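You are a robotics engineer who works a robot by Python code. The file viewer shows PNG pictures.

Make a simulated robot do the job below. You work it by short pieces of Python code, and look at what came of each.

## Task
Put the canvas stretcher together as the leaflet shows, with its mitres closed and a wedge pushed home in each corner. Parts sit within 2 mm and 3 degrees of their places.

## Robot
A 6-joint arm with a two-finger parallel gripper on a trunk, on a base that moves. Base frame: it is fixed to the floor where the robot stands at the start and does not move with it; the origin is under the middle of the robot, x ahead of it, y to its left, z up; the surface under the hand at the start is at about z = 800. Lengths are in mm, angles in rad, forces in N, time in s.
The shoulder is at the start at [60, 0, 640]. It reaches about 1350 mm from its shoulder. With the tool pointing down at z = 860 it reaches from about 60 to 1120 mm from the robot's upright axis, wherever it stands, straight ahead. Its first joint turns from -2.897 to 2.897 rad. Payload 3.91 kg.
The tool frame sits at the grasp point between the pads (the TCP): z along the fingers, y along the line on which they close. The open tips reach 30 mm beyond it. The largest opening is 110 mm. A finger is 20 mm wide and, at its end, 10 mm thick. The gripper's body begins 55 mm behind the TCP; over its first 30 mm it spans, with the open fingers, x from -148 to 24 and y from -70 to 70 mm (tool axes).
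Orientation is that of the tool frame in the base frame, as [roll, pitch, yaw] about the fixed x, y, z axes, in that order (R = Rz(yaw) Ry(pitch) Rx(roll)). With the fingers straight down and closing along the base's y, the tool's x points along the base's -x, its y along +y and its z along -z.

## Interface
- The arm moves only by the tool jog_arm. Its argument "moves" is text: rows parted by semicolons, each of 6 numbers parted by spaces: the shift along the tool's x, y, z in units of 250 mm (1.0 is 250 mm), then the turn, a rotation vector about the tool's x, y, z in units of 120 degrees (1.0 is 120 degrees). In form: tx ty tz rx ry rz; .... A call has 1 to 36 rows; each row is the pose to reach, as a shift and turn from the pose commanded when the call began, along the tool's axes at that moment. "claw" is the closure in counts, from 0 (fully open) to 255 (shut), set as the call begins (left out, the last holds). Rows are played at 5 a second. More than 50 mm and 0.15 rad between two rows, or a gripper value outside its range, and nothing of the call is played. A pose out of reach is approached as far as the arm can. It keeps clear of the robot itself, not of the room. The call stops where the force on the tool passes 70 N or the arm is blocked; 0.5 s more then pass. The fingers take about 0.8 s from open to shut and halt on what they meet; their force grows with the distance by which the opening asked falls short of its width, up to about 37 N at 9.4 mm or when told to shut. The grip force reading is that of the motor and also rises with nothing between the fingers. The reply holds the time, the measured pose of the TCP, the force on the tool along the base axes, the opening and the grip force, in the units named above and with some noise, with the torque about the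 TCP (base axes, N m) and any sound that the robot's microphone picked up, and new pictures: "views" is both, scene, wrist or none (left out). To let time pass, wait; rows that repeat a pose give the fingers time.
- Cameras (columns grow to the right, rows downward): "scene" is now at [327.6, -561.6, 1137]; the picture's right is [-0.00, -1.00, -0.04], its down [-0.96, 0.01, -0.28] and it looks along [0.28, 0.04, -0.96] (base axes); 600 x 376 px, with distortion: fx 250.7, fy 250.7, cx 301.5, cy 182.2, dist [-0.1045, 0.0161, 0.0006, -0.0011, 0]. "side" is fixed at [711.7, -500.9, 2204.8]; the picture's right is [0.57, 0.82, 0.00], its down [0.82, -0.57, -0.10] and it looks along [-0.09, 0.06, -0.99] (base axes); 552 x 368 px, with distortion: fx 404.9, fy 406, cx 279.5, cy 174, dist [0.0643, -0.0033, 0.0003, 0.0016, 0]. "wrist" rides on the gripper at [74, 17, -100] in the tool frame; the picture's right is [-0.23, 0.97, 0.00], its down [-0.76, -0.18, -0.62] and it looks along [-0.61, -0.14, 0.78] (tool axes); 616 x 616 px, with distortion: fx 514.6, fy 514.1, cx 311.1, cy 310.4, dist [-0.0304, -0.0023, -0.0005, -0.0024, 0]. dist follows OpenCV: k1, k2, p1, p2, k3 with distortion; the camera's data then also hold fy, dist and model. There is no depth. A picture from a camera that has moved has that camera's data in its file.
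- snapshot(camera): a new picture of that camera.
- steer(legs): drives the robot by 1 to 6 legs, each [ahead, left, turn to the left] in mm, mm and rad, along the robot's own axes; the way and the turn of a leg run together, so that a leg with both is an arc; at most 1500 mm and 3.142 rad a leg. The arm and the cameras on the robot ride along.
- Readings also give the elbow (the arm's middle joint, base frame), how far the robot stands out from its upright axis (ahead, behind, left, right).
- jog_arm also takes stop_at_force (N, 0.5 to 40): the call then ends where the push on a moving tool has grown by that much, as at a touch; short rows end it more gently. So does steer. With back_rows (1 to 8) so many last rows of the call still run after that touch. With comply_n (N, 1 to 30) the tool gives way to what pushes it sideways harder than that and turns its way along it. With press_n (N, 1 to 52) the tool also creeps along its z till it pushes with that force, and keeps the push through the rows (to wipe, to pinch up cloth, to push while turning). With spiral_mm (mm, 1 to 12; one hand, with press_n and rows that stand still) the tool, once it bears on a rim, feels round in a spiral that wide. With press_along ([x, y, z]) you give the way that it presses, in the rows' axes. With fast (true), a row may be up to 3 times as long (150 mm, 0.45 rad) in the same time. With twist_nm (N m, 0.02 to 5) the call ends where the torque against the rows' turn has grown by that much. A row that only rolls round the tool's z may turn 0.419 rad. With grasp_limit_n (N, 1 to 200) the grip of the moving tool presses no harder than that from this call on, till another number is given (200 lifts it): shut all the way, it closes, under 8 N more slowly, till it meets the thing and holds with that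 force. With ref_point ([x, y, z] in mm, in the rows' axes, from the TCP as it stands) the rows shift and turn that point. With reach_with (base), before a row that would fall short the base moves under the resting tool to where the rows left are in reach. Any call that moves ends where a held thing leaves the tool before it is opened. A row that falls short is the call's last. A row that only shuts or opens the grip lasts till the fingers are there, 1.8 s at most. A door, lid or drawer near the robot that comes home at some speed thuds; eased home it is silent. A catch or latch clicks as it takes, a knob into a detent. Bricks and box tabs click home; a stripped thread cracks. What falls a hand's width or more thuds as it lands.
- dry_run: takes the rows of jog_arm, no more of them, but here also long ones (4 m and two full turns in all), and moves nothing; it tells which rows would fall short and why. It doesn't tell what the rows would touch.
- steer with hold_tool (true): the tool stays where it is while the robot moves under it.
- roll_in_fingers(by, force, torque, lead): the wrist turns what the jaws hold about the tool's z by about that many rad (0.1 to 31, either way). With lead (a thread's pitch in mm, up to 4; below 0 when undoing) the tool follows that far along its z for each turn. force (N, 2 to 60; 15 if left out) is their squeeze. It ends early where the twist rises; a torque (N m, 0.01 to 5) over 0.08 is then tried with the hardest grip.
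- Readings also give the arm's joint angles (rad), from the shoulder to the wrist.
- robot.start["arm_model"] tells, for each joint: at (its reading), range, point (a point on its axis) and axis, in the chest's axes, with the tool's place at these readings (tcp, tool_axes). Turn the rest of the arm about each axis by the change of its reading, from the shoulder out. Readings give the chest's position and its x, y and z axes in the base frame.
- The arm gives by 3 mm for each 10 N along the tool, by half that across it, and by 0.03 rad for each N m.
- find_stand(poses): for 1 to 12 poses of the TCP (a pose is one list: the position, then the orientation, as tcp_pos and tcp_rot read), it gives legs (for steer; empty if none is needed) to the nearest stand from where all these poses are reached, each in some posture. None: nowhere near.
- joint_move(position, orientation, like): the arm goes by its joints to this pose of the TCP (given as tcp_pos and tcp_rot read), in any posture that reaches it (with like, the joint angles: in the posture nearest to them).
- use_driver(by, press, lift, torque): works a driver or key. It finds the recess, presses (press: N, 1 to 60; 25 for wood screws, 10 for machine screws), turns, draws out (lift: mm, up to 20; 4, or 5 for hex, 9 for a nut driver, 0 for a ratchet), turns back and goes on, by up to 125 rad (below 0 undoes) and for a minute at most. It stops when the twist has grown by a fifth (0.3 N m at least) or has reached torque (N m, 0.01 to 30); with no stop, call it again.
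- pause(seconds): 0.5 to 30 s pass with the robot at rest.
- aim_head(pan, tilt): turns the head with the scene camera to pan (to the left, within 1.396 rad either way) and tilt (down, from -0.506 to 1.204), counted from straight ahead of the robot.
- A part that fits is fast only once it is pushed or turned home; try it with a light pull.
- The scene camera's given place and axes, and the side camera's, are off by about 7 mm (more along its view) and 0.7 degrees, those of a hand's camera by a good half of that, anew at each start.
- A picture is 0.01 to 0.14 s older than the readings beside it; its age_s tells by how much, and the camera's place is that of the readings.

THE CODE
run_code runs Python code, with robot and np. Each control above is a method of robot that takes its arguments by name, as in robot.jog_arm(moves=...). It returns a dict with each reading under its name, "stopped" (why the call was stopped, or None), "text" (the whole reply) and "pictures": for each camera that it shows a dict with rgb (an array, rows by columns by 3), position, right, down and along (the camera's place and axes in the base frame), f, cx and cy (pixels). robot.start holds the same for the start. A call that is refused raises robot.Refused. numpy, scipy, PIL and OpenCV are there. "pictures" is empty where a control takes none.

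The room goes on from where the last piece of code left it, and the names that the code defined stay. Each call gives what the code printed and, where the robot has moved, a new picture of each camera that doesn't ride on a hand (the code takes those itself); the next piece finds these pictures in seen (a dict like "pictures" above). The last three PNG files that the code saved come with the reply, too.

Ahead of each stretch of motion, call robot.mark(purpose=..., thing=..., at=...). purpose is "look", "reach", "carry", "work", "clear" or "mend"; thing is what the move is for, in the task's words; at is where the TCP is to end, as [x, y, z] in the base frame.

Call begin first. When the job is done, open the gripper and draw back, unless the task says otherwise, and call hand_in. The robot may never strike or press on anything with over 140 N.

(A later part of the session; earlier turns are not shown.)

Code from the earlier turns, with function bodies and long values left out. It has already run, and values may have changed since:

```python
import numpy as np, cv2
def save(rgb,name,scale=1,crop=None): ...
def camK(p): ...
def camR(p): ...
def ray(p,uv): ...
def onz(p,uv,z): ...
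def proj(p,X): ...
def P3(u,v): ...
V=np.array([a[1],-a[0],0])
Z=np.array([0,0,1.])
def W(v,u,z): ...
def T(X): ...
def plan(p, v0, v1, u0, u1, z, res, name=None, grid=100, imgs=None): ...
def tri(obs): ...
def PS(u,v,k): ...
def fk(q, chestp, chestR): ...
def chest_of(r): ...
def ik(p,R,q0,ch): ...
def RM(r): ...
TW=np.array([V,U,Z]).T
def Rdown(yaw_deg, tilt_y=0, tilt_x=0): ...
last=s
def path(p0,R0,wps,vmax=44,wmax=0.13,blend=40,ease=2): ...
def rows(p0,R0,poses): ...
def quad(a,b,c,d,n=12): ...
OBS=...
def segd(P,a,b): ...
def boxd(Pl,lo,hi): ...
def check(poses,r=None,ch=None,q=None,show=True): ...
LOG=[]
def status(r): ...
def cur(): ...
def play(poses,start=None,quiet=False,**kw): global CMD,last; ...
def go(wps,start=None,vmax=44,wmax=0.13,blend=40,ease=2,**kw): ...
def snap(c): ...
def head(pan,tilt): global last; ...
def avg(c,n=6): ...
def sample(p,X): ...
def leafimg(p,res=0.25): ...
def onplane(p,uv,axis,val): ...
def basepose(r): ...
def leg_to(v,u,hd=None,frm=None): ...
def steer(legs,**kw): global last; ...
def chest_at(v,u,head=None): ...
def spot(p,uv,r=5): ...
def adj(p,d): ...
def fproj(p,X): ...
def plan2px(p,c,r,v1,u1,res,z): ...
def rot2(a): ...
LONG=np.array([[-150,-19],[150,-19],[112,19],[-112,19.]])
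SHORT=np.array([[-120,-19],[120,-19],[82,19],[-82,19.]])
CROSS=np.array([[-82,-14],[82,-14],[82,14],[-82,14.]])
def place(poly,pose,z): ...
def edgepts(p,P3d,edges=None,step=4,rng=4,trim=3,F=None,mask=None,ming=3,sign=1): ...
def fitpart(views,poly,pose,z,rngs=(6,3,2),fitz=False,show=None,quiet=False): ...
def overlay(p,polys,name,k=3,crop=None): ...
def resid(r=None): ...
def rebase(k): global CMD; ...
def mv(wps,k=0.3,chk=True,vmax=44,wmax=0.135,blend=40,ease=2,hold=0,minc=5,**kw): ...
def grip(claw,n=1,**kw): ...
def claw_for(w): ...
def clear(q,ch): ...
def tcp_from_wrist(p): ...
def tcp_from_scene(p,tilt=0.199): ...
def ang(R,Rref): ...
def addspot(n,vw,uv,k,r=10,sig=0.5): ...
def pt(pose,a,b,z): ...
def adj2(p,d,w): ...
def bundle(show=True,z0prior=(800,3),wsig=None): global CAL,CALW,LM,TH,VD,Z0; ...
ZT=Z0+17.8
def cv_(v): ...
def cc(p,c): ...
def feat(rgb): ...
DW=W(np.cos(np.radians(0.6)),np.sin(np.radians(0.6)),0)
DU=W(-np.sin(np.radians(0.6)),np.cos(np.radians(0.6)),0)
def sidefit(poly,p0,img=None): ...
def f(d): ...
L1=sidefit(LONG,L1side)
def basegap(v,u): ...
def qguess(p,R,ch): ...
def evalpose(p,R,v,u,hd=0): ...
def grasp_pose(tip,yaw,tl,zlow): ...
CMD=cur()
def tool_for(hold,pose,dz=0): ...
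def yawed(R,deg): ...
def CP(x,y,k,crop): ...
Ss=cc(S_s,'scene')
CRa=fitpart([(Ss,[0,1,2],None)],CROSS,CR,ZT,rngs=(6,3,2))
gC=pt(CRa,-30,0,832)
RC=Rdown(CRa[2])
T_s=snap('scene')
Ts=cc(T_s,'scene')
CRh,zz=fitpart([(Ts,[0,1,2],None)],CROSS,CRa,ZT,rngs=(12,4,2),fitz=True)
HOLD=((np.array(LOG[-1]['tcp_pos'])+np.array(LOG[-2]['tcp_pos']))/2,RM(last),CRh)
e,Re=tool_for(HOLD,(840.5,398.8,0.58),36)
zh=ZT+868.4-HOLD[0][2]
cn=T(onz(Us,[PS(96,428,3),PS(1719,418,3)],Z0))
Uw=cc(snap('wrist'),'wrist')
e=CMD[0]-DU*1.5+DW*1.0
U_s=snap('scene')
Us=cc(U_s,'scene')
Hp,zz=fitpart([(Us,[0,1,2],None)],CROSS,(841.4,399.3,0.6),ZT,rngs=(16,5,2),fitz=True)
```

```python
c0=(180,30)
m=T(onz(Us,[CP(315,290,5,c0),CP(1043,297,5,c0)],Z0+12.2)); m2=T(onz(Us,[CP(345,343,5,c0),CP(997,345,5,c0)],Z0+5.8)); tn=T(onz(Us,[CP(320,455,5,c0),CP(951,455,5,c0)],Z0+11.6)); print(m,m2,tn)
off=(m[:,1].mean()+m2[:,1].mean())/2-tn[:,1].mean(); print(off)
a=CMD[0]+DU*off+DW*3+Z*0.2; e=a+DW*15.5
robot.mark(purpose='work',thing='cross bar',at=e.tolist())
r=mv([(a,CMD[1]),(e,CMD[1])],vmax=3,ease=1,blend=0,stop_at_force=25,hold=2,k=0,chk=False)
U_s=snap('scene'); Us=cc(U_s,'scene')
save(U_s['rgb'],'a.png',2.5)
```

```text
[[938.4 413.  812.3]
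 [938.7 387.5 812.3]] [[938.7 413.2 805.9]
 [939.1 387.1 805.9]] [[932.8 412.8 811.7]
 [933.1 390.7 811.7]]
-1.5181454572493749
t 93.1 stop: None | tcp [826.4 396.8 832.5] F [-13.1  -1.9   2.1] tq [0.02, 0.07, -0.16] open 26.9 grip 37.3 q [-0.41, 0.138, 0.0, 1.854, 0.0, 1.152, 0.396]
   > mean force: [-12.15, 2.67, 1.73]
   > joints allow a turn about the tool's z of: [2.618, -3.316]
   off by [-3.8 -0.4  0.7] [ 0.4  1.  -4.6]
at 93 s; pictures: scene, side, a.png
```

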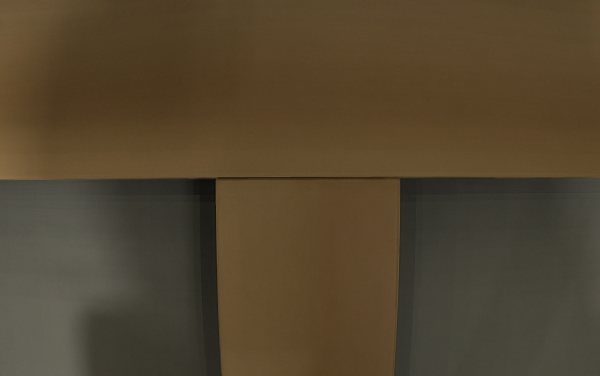

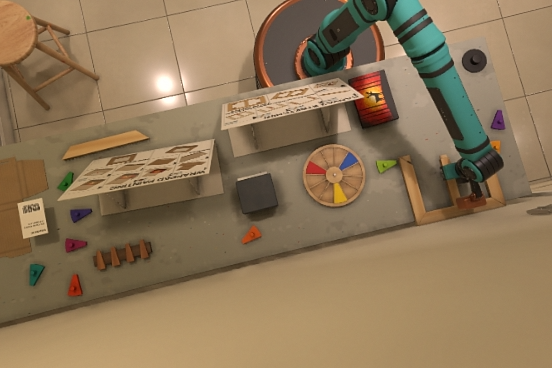

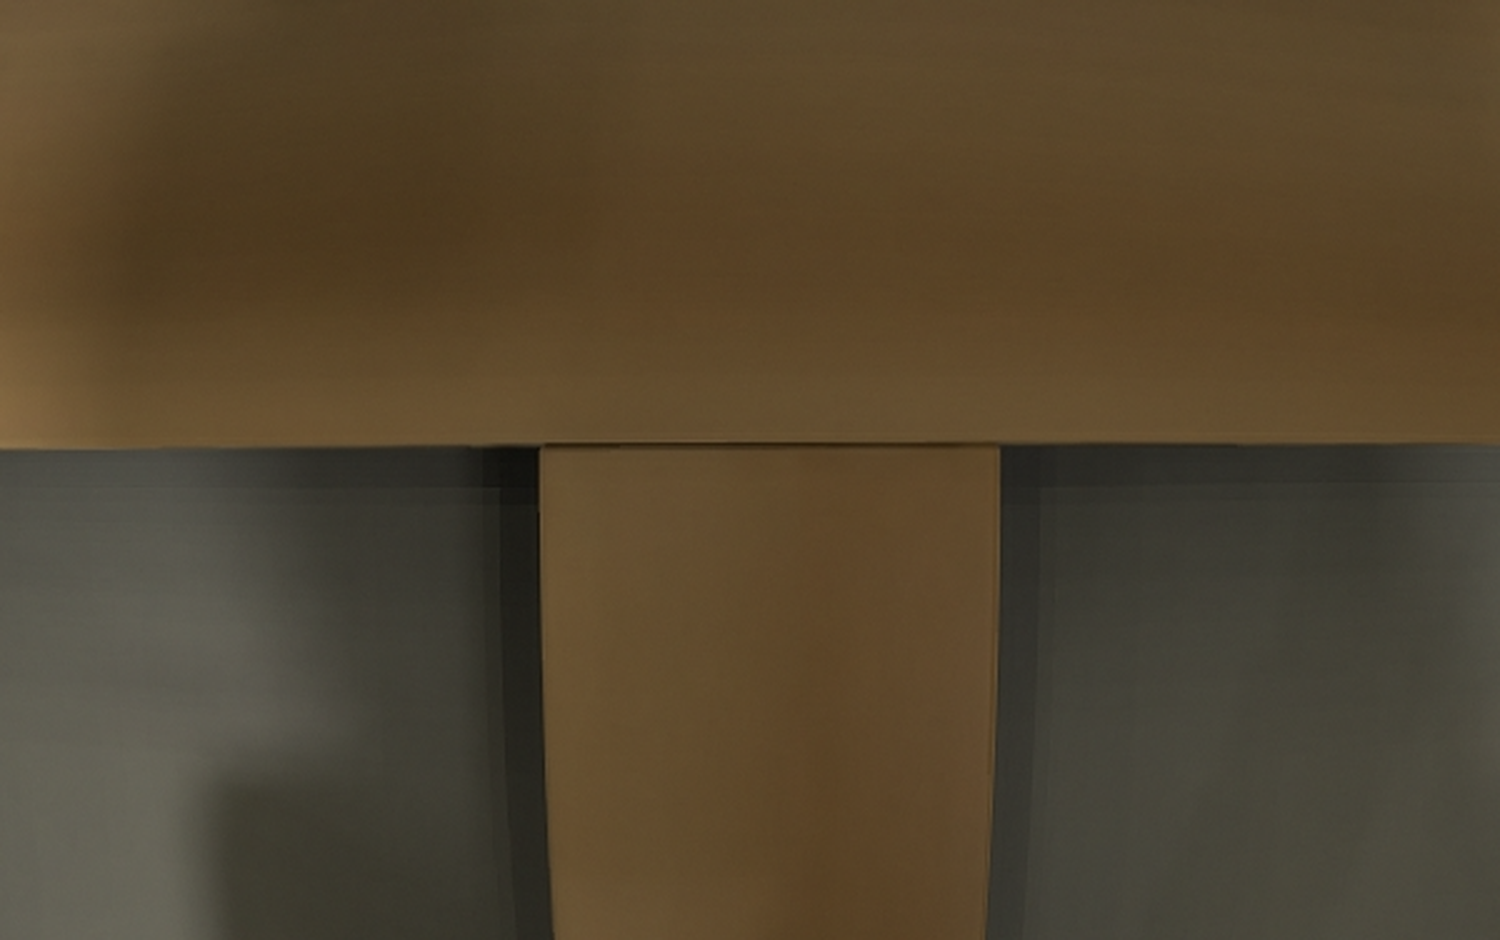

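```python
h=CMD[0].copy()
r=mv([(h+DW*4-DU*0.5,CMD[1])],vmax=2,ease=1,hold=1,k=0,chk=False)
r=mv([(h-DW*6.5-DU*0.5,CMD[1])],vmax=4,ease=1,k=0,chk=False)
U_s=snap('scene'); Us=cc(U_s,'scene')
save(U_s['rgb'],'a.png',2.5)
```

```text
t 94.2 stop: None | tcp [827.4 397.4 832.9] F [-27.1   1.2   3. ] tq [0.03, 0.56, -0.06] open 26.9 grip 37.3 q [-0.405, 0.147, 0.0, 1.845, 0.009, 1.171, 0.387]
   > joints allow a turn about the tool's z of: [2.618, -3.316]
   off by [-6.8  0.6  1.1] [-2.1 21.  -3.5]
t 95.6 stop: None | tcp [822.9 395.7 832.3] F [ 2.9 -1.1  2.9] tq [-0.01, 0.27, -0.01] open 26.9 grip 37.0 q [-0.41, 0.131, 0.0, 1.861, 0.002, 1.154, 0.393]
   > joints allow a turn about the tool's z of: [2.618, -3.316]
   off by [-0.8 -0.9  0.5] [-2.9  7.9 -1.5]
at 96 s; pictures: scene, side, a.png
```

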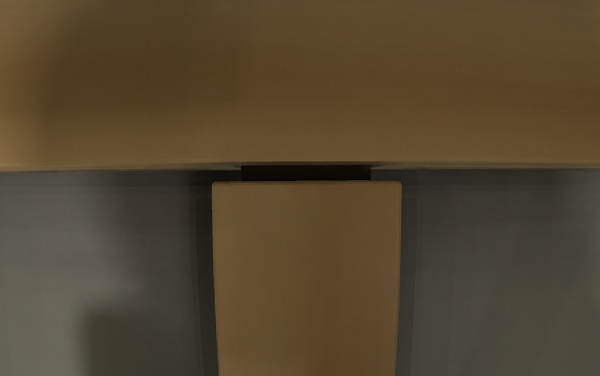

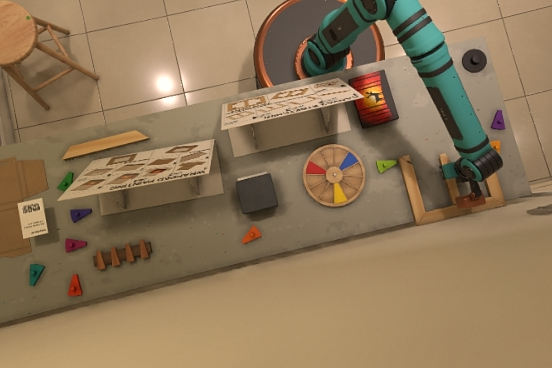

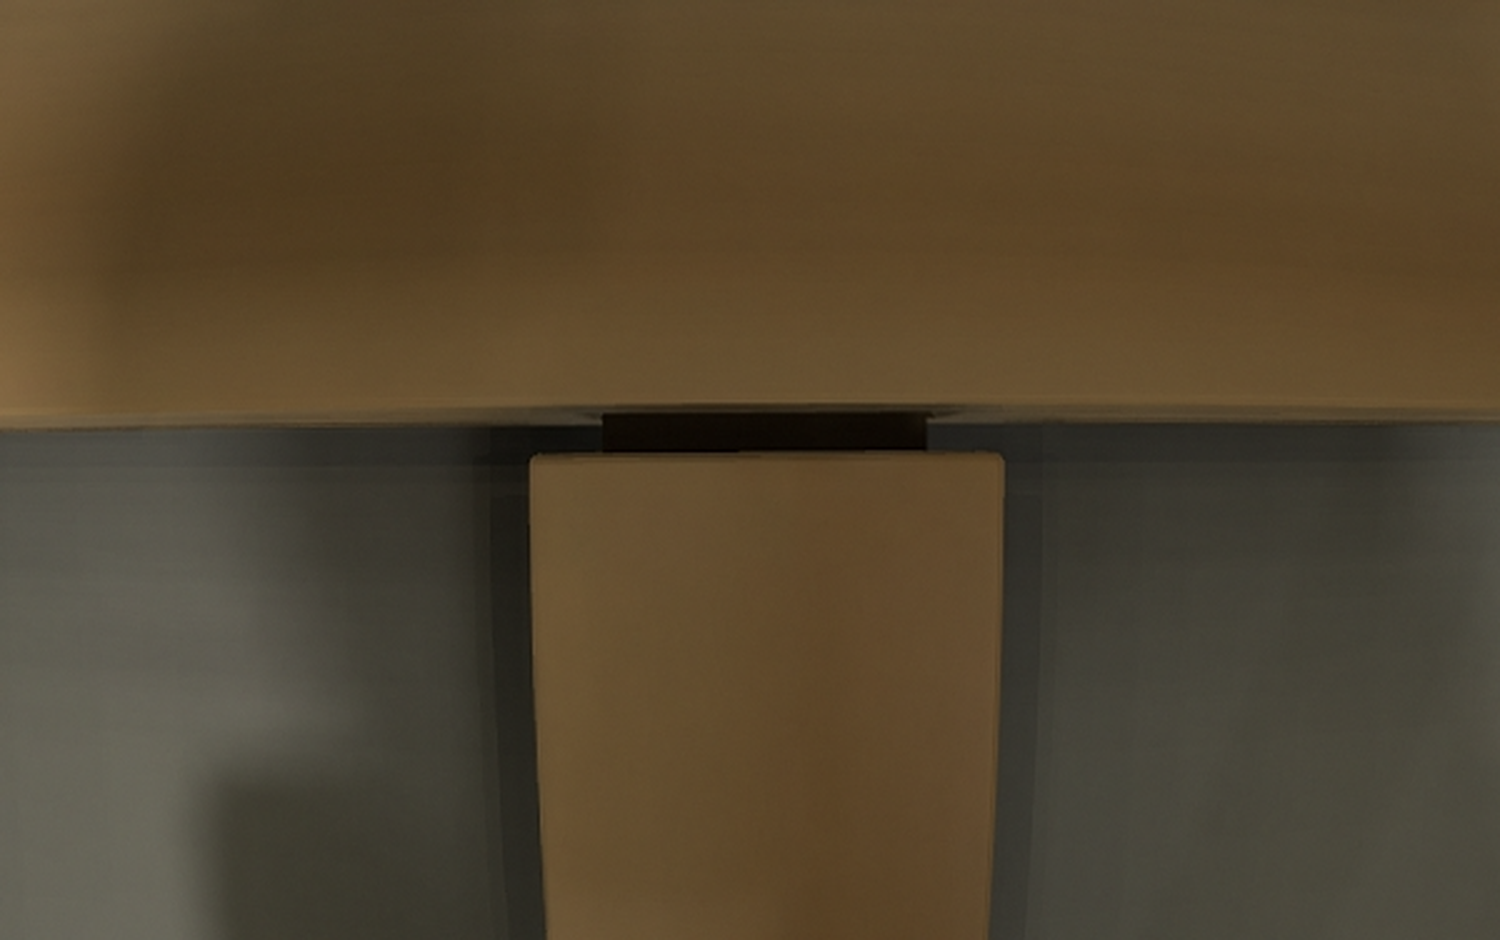

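```python
r=mv([(h-DW*1.0-DU*0.5,CMD[1])],vmax=3,ease=1,k=0,chk=False)
robot.mark(purpose='clear',thing='cross bar',at=(CMD[0]+Z*60).tolist())
r=play([(CMD[0]-DW*1.0,CMD[1])]*3,start=CMD,claw=claw_for(53))
U2=snap('scene'); save(U2['rgb'],'a.png',1.5)
rebase(0.5)
gL=pt(L1,-30,0,832.3); RL=Rdown(L1[2]-180); print(T(gL))
wps=[(CMD[0]+Z*60-V*8,CMD[1]),(W(740,260,1110),Rdown(-15)),(W(640,-50,1150),Rdown(-45)),(W(520,-420,1140),Rdown(-75)),(gL+Z*170-V*5,RL),(gL+Z*75,RL)]
ps=path(*CMD,wps,vmax=48,blend=70); check(ps)
check(path(*ps[-1],[(gL,RL)]),q=check(ps,show=False))
```

```text
t 96.3 stop: None | tcp [827.8 396.7 832.2] F [-4.6  0.1  1.7] tq [-0.0, 0.31, -0.07] open 26.9 grip 36.6 q [-0.408, 0.138, 0.0, 1.852, 0.002, 1.157, 0.391]
   > joints allow a turn about the tool's z of: [2.618, -3.316]
   off by [-1.4 -0.   0.4] [-2.9  9.9 -1.5]
t 97.0 stop: None | tcp [827.6 396.7 830.9] F [-0.3  0.4  0.1] tq [-0.02, -0.02, -0.02] open 52.4 grip 0.0 q [-0.408, 0.136, 0.0, 1.855, -0.002, 1.15, 0.394]
   > mean force: [0.08, -0.09, 0.18]
   > joints allow a turn about the tool's z of: [2.618, -3.316]
[ 472.4 -755.7  832.3]
n 34 ikerr 0.0 dq 0.11 q [1.31, 0.62, 0.0, 1.01, 0.0, 1.51, 0.22] {'leaf1': (48, 'fing', 20), 'leaf2': (37, 'fing', 33), 'box': (243, 'fing', 17), 'edge': (65, 'upper', 31), 'wall': (25, 'head', 0)} elbow [ 332.4 -225.  1096.7]
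n 4 ikerr 0.0 dq 0.05 q [1.31, 0.62, 0.0, 1.14, 0.0, 1.38, 0.22] {'leaf1': (84, 'upper', 2), 'leaf2': (1, 'fing', 3), 'box': (352, 'upper', 2), 'edge': (32, 'fing', 3), 'wall': (455, 'body', 0)} elbow [ 333.2 -227.6 1094.4]
at 97 s; pictures: scene, side, a.png
```

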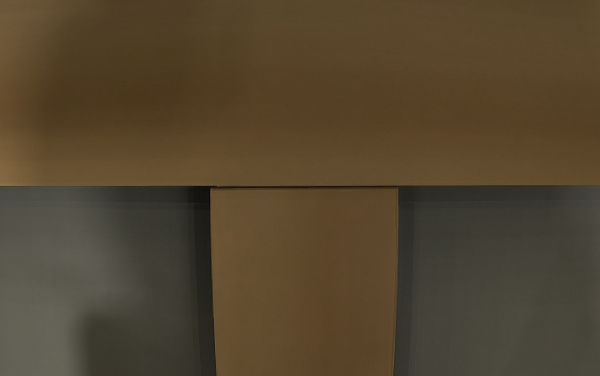

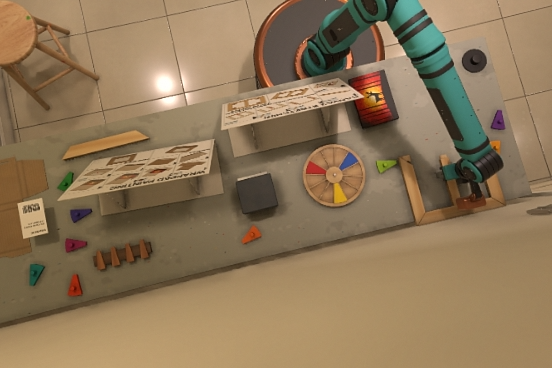

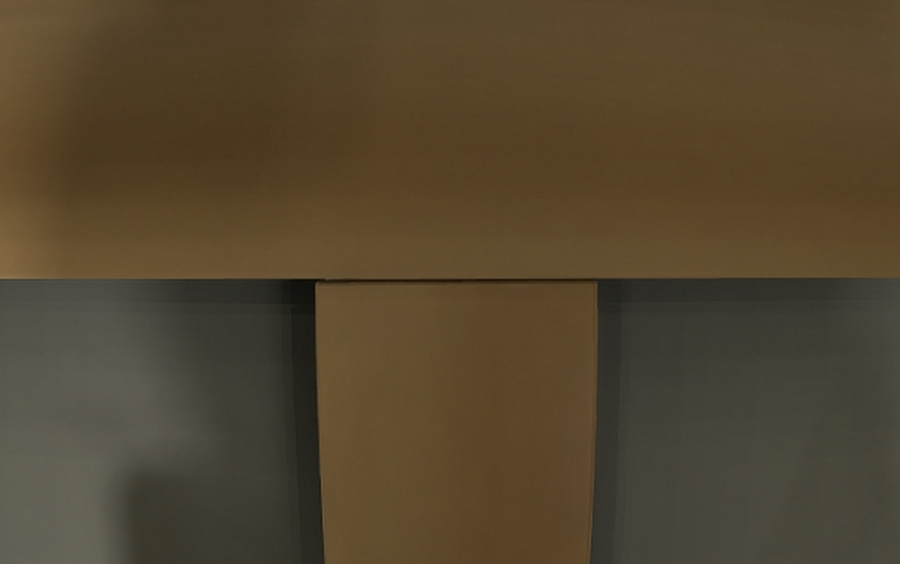

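```python
robot.mark(purpose='reach',thing='second long bar',at=gL.tolist())
r=mv(wps,vmax=48,blend=70,chk=False)
V_s=snap('scene'); V_w=snap('wrist'); Vs=cc(V_s,'scene'); Vw=cc(V_w,'wrist')
save(V_s['rgb'],'a.png',2); save(V_w['rgb'],'b.png',1.2)
L1a=fitpart([(Vs,None,None)],LONG,L1,ZT,rngs=(8,3,2))
d=cc(snap('side'),'side'); FR_d=d
SR=fitpart([(d,[0,2],None)],SHORT,(858.5,268.5,0.6),ZT,rngs=(3,2,2))
SL=fitpart([(d,[0,2],None)],SHORT,(854.6,529.8,180.8),ZT,rngs=(3,2,2))
CC=fitpart([(d,[0,2],None)],CROSS,(856.6,399.3,0.6),ZT,rngs=(3,2,2))
plan(d,700,1000,200,600,ZT,0.4,'c.png',grid=0);
```

```text
t 104.9 stop: None | tcp [ 472.1 -757.   904.7] F [-0.1 -0.3 -0.6] tq [-0.01, -0.04, 0.01] open 52.4 grip 0.0 q [1.314, 0.6, 0.0, 1.035, 0.007, 1.506, 0.22]
   > joints allow a turn about the tool's z of: [2.793, -3.142]
   off by [-0.3 -1.3 -2.6] [ 4.2 -4.4  3.6]
pose [473.06, -725.76, 92.03] z 817.9 n [[24, 0, 14, 12]] med res 0.05
pose [858.99, 267.71, 0.2] z 817.9 n [[59, 0, 40, 0]] med res 0.07
pose [855.01, 530.49, 181.1] z 817.9 n [[55, 0, 40, 0]] med res 0.10
pose [857.02, 398.76, 0.88] z 817.9 n [[40, 0, 40, 0]] med res 0.07
at 105 s; pictures: scene, side, a.png, b.png, c.png
```

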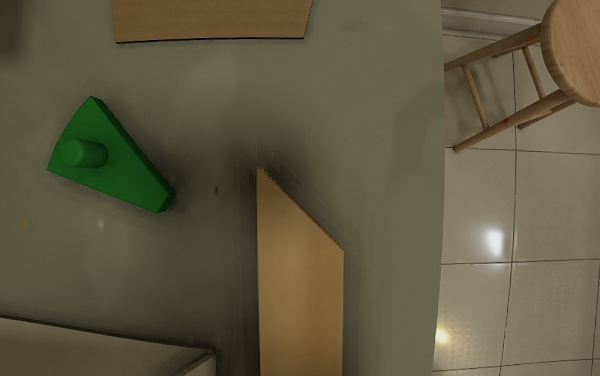

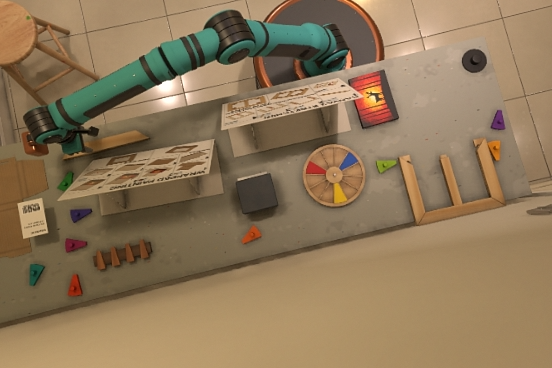

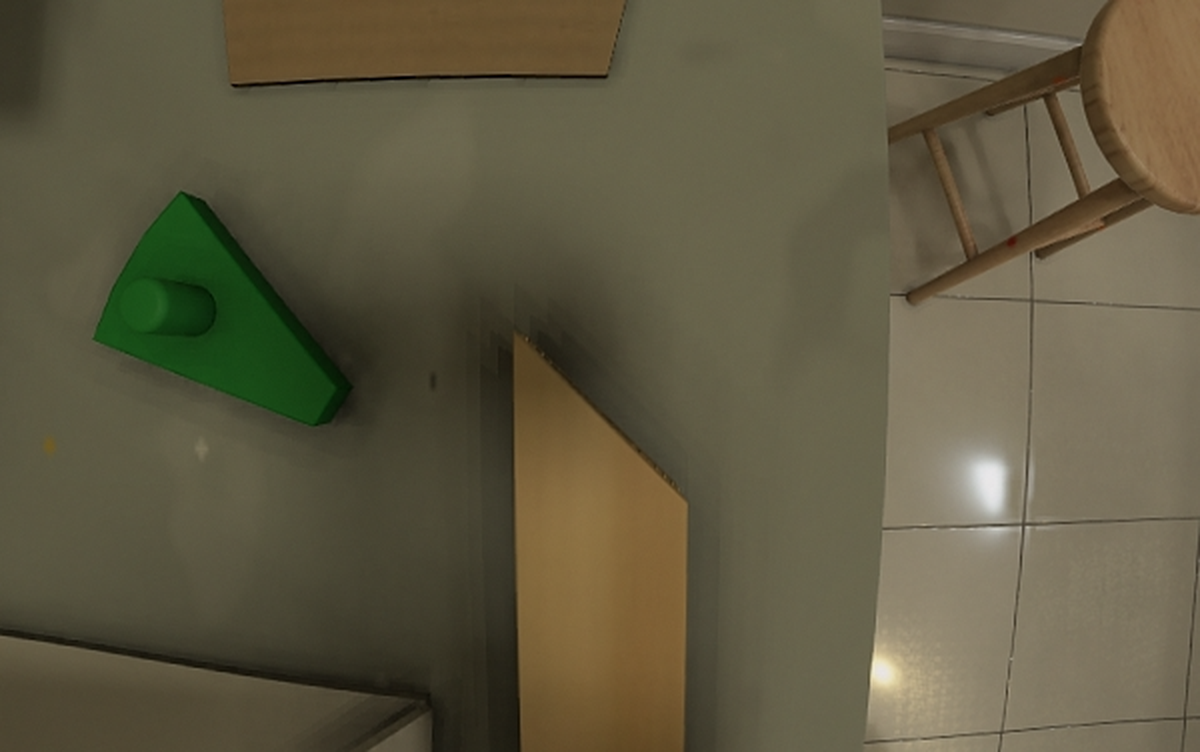

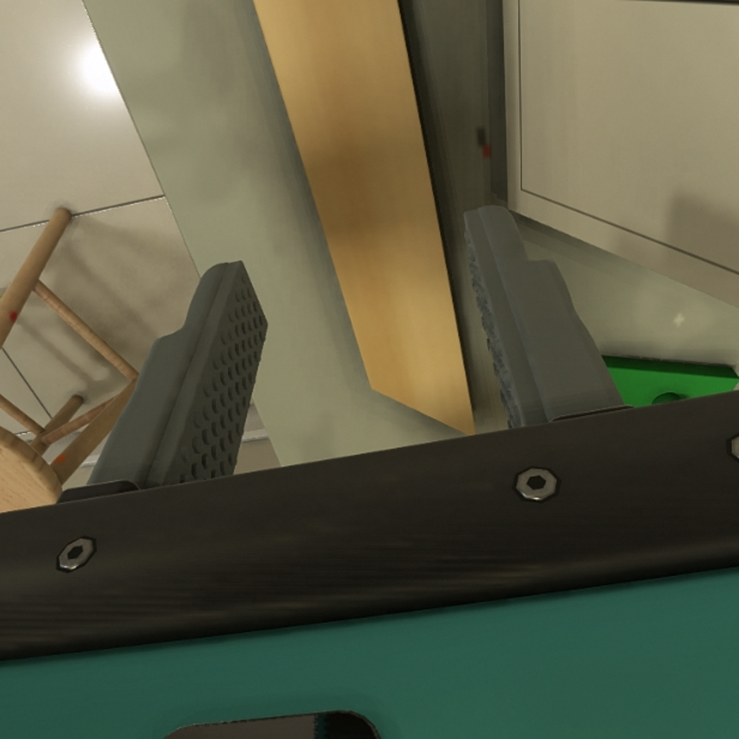

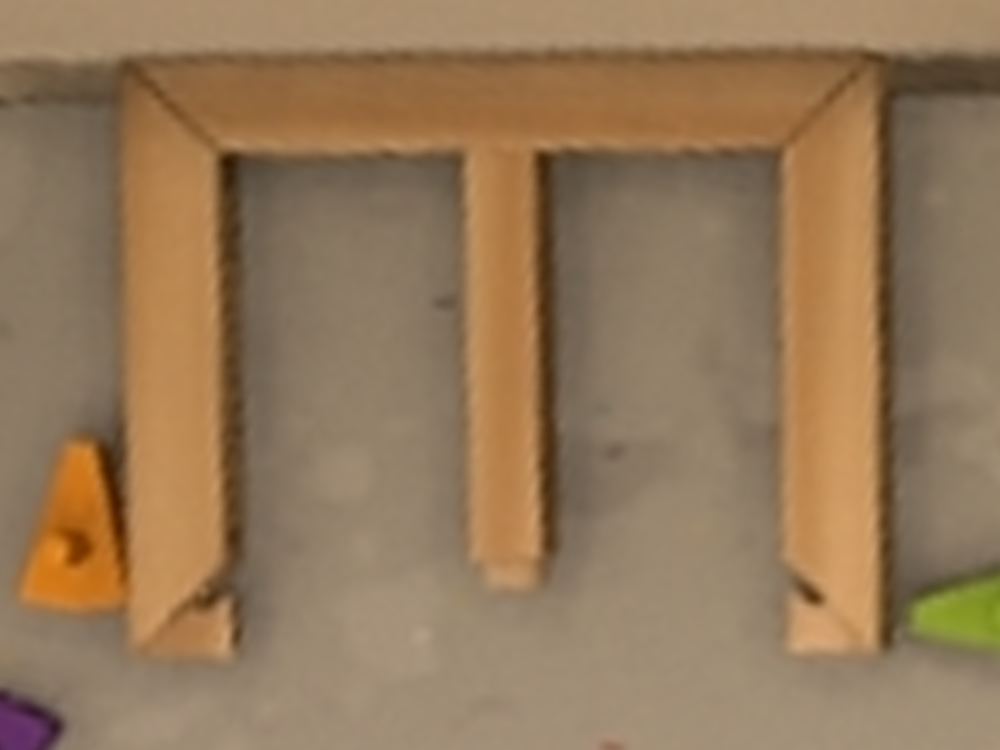

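```python
print('leaflet corner',T(onz(Vs,[PS(432,712,2),PS(432,750,2),PS(430,694,2)],Z0+3)),T(onz(Vw,[PS(508,205,1.2),PS(503,5,1.2)],Z0+3)))
gL=pt(L1a,-30,0,832.8); RL=Rdown(L1a[2]-180)
r=mv([(gL,RL)],vmax=22,chk=False)
r=grip(255)
W_s=snap('scene'); Ws=cc(W_s,'scene')
L1h,zz=fitpart([(Ws,[0,2,3],None)],LONG,L1a,ZT,rngs=(12,4,2),fitz=True)
save(W_s['rgb'],'a.png',1.5)
```

```text
leaflet corner [[ 519.8 -774.5  803.1]
 [ 520.  -763.1  803.1]
 [ 520.3 -779.7  803.1]] [[ 518.4 -777.   803.1]
 [ 521.  -714.4  803.1]]
t 106.3 stop: None | tcp [ 474.7 -755.8  830.2] F [ 0.2 -0.9  2.6] tq [-0.02, 0.05, 0.04] open 52.3 grip 0.1 q [1.311, 0.607, 0.0, 1.157, 0.005, 1.377, 0.222]
   > joints allow a turn about the tool's z of: [2.793, -3.142]
   off by [ 0.5 -0.1 -2.6] [ 4.1 -3.4  3. ]
t 107.3 stop: None | tcp [ 474.4 -755.7  830.4] F [-2.7  0.   3.6] tq [0.09, -0.03, 0.04] open 37.6 grip 37.1 q [1.309, 0.607, 0.0, 1.157, -0.002, 1.375, 0.225]
   > mean force: [-1.54, 0.25, 4.06]
   > joints allow a turn about the tool's z of: [2.793, -3.142]
pose [515.61, -744.63, 88.55] z 741.4 n [[6, 0, 0, 7]] med res 0.22
at 107 s; pictures: scene, side, a.png
```

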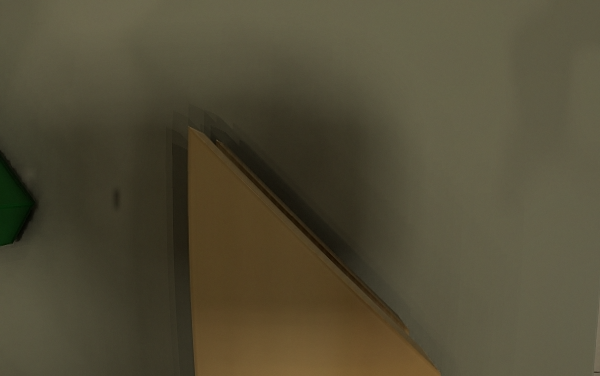

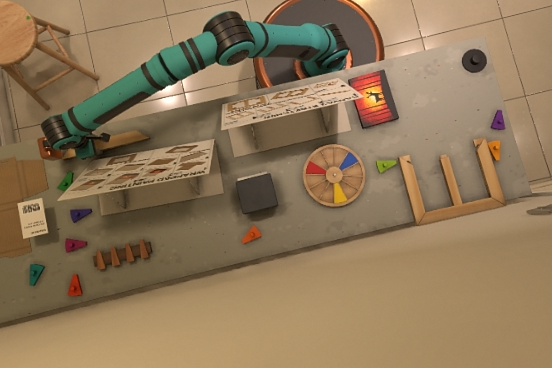

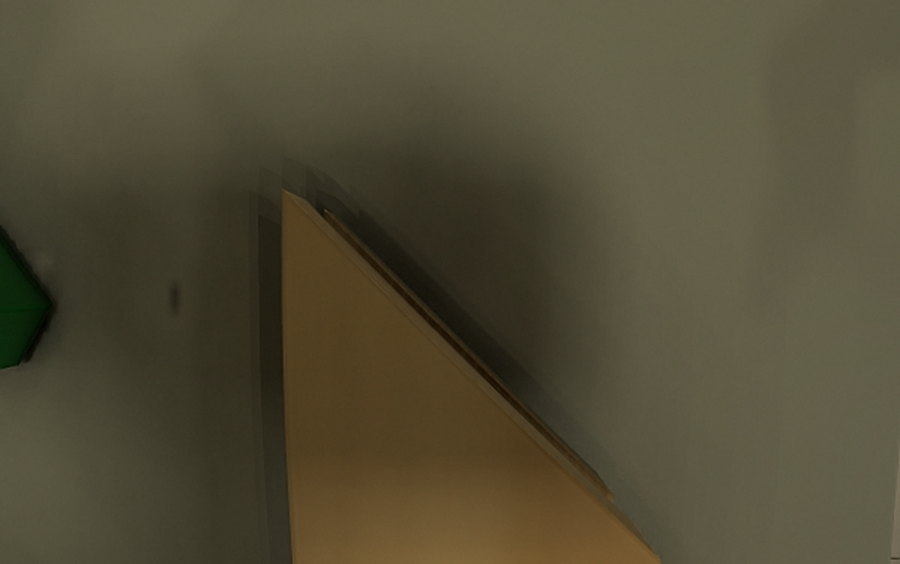

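```python
L1h=L1a.copy(); L1h[0]+=0.4
HOLD=((np.array(LOG[-1]['tcp_pos'])+np.array(LOG[-2]['tcp_pos']))/2,RM(last),L1h)
rebase(0.5)
e,Re=tool_for(HOLD,(714.0,396.9,270.58),42); print(T(e))
robot.mark(purpose='carry',thing='second long bar',at=(e-Z*42).tolist())
wps=[(CMD[0]+Z*170-V*12,CMD[1]),(W(500,-480,1150),Rdown(-55)),(W(590,-60,1160),Rdown(5)),(W(670,330,1130),Rdown(60)),(e+Z*90-V*5,Re),(e,Re)]
ps=path(*CMD,wps,vmax=48,wmax=0.145,blend=60); check(ps)
w=[]
for p,R in ps:
    B=p+np.linspace(-120,180,31)[:,None]*R[:,0]+R[:,2]*21
    w.append(min(np.linalg.norm((O@TW.T)[:,None]-B[None],axis=2).min() for O in (OBS['leaf1'],OBS['leaf2']))-21)
print(np.round(w))
```

```text
[713.7 426.9 872.3]
n 36 ikerr 0.0 dq 0.12 q [-0.55, -0.02, 0.0, 1.96, -0.01, 1.2, -1.04] {'leaf1': (59, 'fing', 14), 'leaf2': (5, 'fing', 0), 'box': (273, 'fing', 16), 'edge': (36, 'fing', 0), 'wall': (198, 'body', 35)} elbow [ 263.5  153.6 1233. ]
[ 26.  45.  71.  96. 110. 110. 104. 104. 104. 104. 101.  93.  81.  70.  51.  48.  49.  51.  52.  52.  51.  47.  44.  40.  37.  35.  36.  34.  43.  66. 104.
 151. 194. 227. 244. 249.]
at 107 s; pictures: none, as the robot has not moved
```

```python
r=mv(wps,vmax=48,wmax=0.145,blend=60,chk=False)
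X_s=snap('scene'); X_w=snap('wrist'); Xs=cc(X_s,'scene'); Xw=cc(X_w,'wrist')
save(X_s['rgb'],'a.png',3); save(X_w['rgb'],'b.png',2)
```

```text
t 115.6 stop: None | tcp [718.2 428.5 869.4] F [ 0.8  0.1 -0.7] tq [-0.01, -0.0, 0.0] open 37.6 grip 37.2 q [-0.539, -0.019, 0.0, 1.962, -0.005, 1.197, -1.038]
   > joints allow a turn about the tool's z of: [4.014, -1.92]
   off by [ 4.5  1.6 -2.9] [-2.   3.2 -7.2]
at 116 s; pictures: scene, side, a.png, b.png
```

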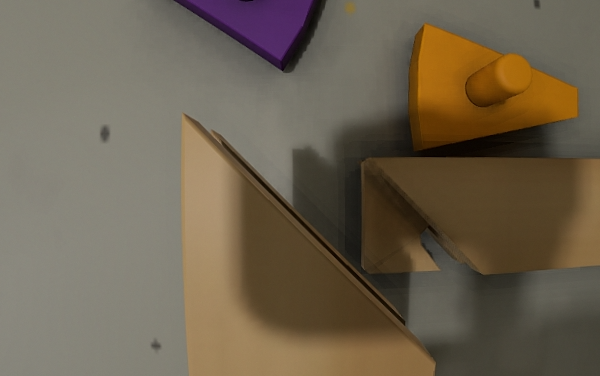

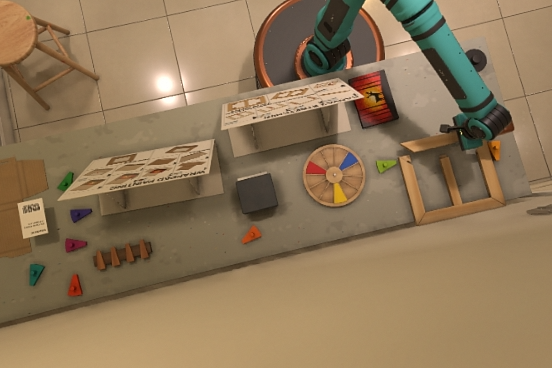

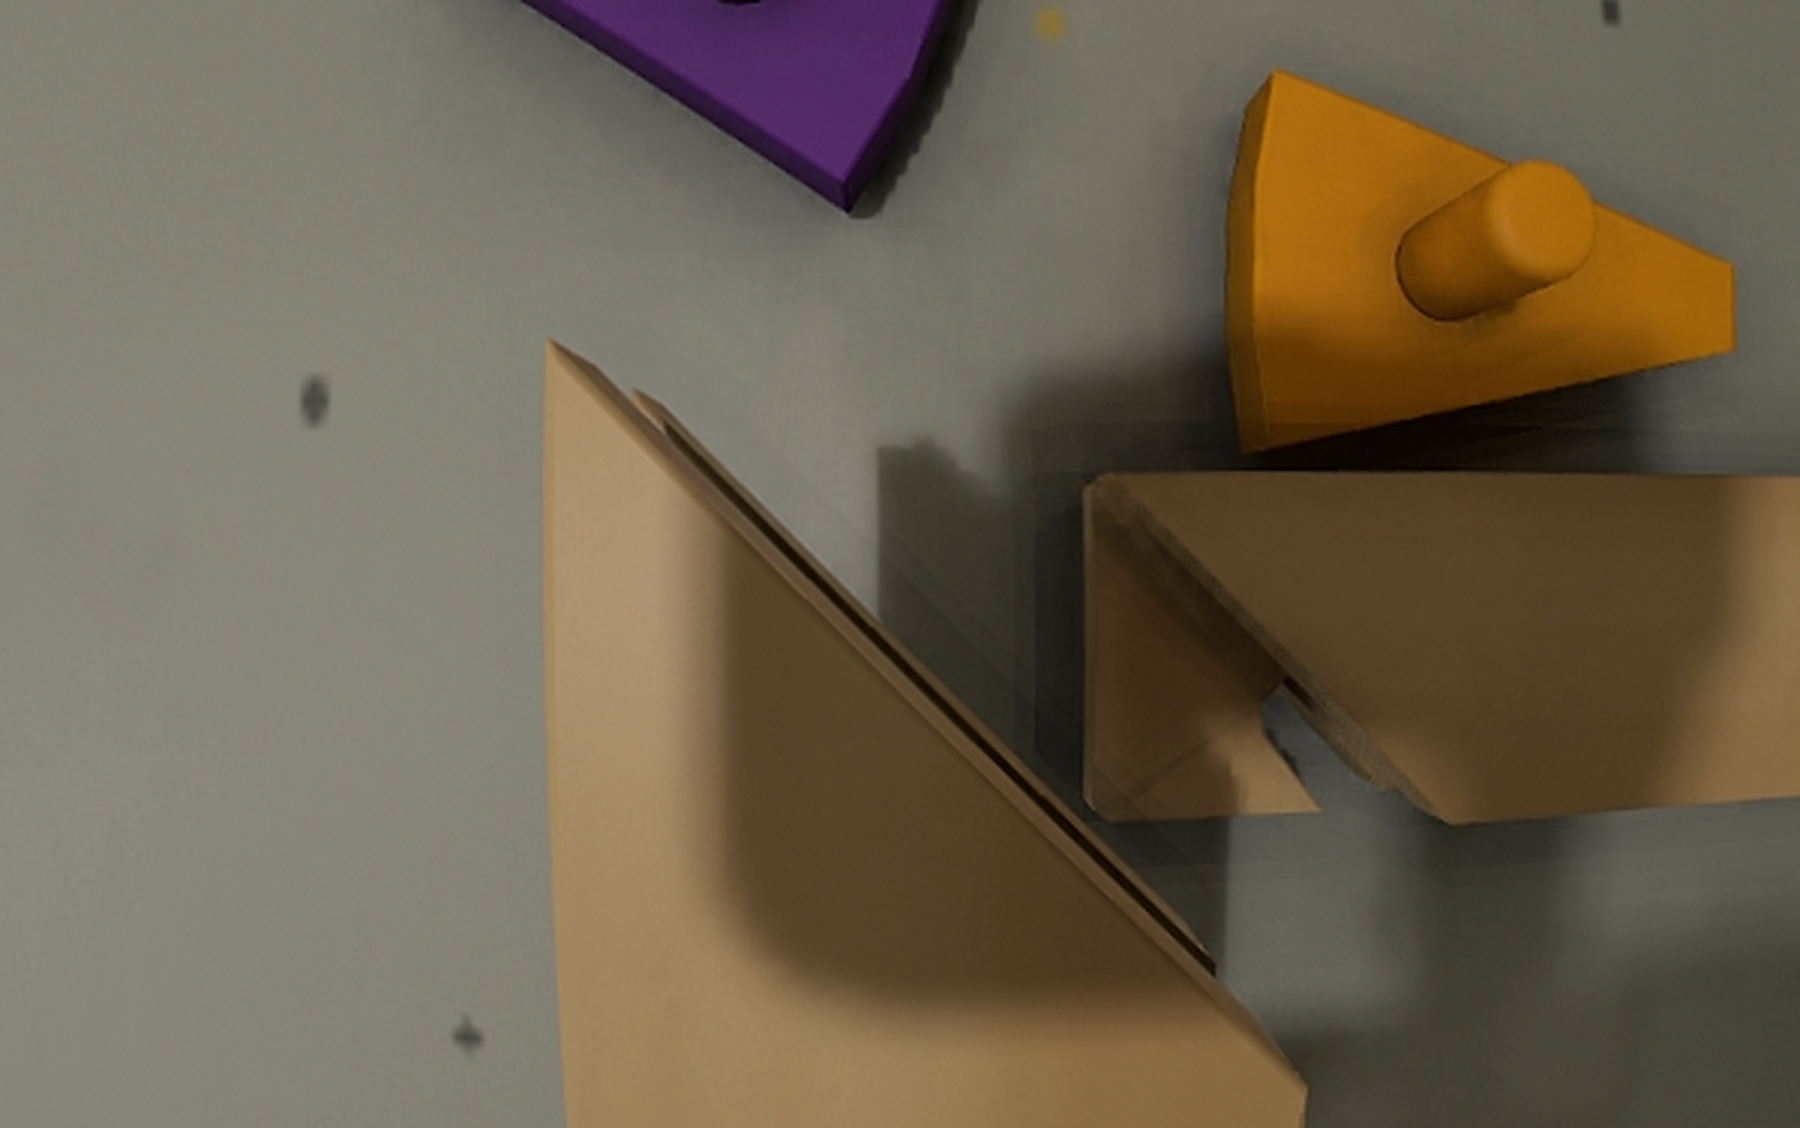

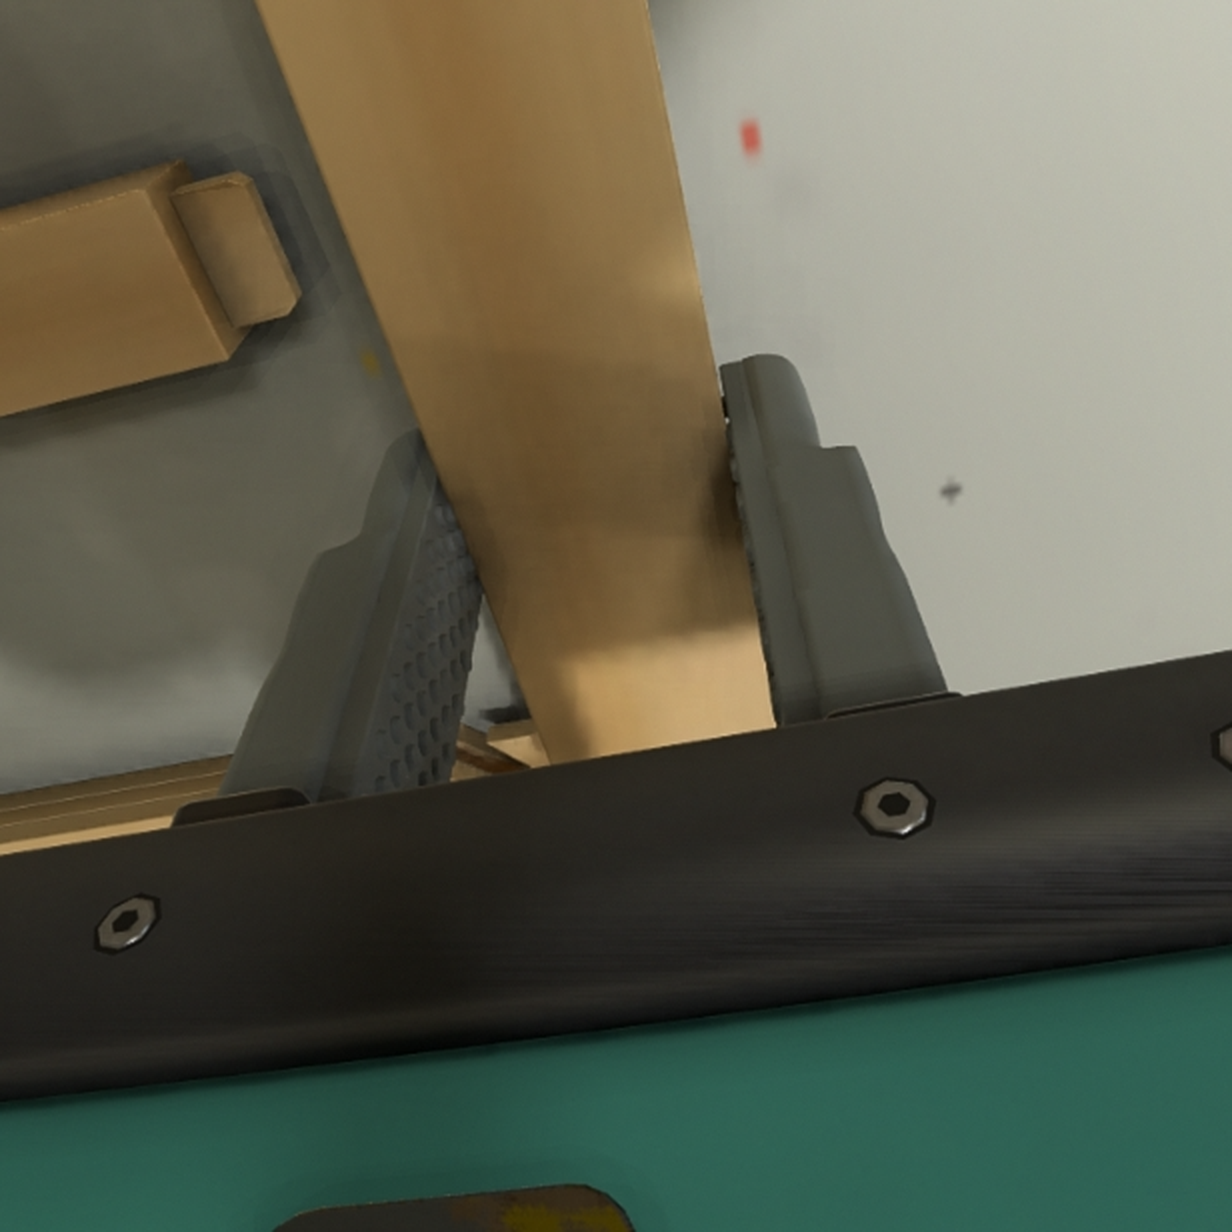

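```python
zh=ZT+869.4-HOLD[0][2]; print(zh)
print('held',T(onz(Xs,[PS(547,338,3),PS(1307,1085,3),PS(568,1125,3),PS(1304,1125,3)],zh)))
print('left bar',T(onz(Xs,[PS(1103,474,3),PS(1450,826,3),PS(1795,477,3),PS(1795,797,3)],ZT)),'tongue',T(onz(Xs,[PS(1093,490,3),PS(1093,806,3),PS(1106,820,3),PS(1320,812,3)],Z0+11.8)))
print('cross',T(onz(Xw,[PS(144,188,2),PS(228,359,2)],ZT)),T(onz(Xw,[PS(243,184,2),PS(292,306,2)],Z0+11.8)))
print('held w',fitpart([(Xw,[0,2],lambda uv: uv[1]<170)],LONG,(718,398,270.3),zh,rngs=(10,4,2),fitz=True))
print(ang(RM(last),Rdown(90))*0.0573, ang(HOLD[1],Rdown(-88))*0.0573)
d=cc(snap('side'),'side')
print(fitpart([(d,[0,1,2],lambda uv: uv[0]<445)],LONG,(718,398,270.3),zh,rngs=(3,2,2)))
```

```text
856.9968095049035
held [[697.  550.  857. ]
 [736.2 511.3 857. ]
 [697.2 509.3 857. ]
 [736.2 508.9 857. ]]
left bar [[734.9 546.9 817.9]
 [774.2 509.4 817.9]
 [820.  548.1 817.9]
 [821.1 510.1 817.9]] tongue [[735.4 545.7 811.9]
 [735.8 510.9 811.9]
 [737.3 509.3 811.9]
 [762.4 509.4 811.9]]
cross [[773.6 383.2 817.9]
 [773.4 411.  817.9]] [[761.4 387.2 811.9]
 [762.  406.8 811.9]]
pose [718.09, 397.98, 272.34] z 857.1 n [[0, 0, 3, 0]] med res 0.00
held w (array([718.1, 398. , 272.3]), np.float64(857.0645894135902))
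[-0.3  0.   0.4] [0.2 0.2 0.3]
pose [718.49, 399.97, 269.73] z 857.0 n [[38, 12, 26, 0]] med res 0.09
[718.5 400.  269.7]
at 116 s; pictures: none, as the robot has not moved
```

```python
Hw_,_=fitpart([(Xw,[0,2],lambda uv: uv[1]<170)],LONG,(718,398,270.3),zh+1,rngs=(20,8,3),fitz=True)
print(T(onz(Xw,[PS(258,2,2),PS(414,420,2),PS(548,760,2),PS(643,2,2),PS(716,360,2)],zh+0.5)))
Hs_,_=fitpart([(Xs,[0,2],None)],LONG,(718,399.8,270.3),zh+1,rngs=(10,4,2),fitz=True)
```

```text
pose [714.9, 397.2, 270.23] z 858.5 n [[9, 0, 9, 0]] med res 0.03
[[734.1 362.7 857.5]
 [734.5 410.5 857.5]
 [734.  473.8 857.5]
 [696.3 371.3 857.5]
 [695.6 410.8 857.5]]
pose [719.6, 397.2, 270.22] z 863.3 n [[7, 0, 0, 0]] med res 0.02
at 116 s; pictures: none, as the robot has not moved
```

```python
rebase(0.7)
e=CMD[0]-DU*2.2-DW*3.2; e[2]=HOLD[0][2]-0.5
r=mv([(e,yawed(CMD[1],0.35))],vmax=14,hold=2,k=0,chk=False)
X_s=snap('scene'); X_w=snap('wrist'); Xs=cc(X_s,'scene'); Xw=cc(X_w,'wrist')
save(X_s['rgb'],'a.png',3); save(X_w['rgb'],'b.png',1.5)
d=cc(snap('side'),'side')
print(fitpart([(d,[0,1,2],lambda uv: uv[0]<445)],LONG,(714,398,270.5),ZT,rngs=(3,2,2)))
Hw_,_=fitpart([(Xw,[0,2],lambda uv: uv[1]<170)],LONG,(712,398,270.5),ZT,rngs=(20,8,3),fitz=True)
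plan(d,660,840,200,500,ZT,0.3,'c.png',grid=0);
```

```text
t 117.1 stop: None | tcp [714.5 425.3 830.9] F [-0.8  0.3 -0.2] tq [0.01, -0.01, -0.01] open 37.6 grip 37.2 q [-0.538, -0.003, 0.0, 2.023, -0.005, 1.124, -1.047]
   > mean force: [-0.66, -0.12, -1.14]
   > joints allow a turn about the tool's z of: [4.014, -1.92]
   off by [ 0.4 -0.6  1.1] [-0.4  0.7  5.4]
pose [714.83, 397.76, 270.5] z 817.9 n [[43, 12, 31, 0]] med res 0.08
[714.8 397.8 270.5]
pose [712.93, 398.24, 270.8] z 817.5 n [[9, 0, 9, 0]] med res 0.04
at 117 s; pictures: scene, side, a.png, b.png, c.png
```

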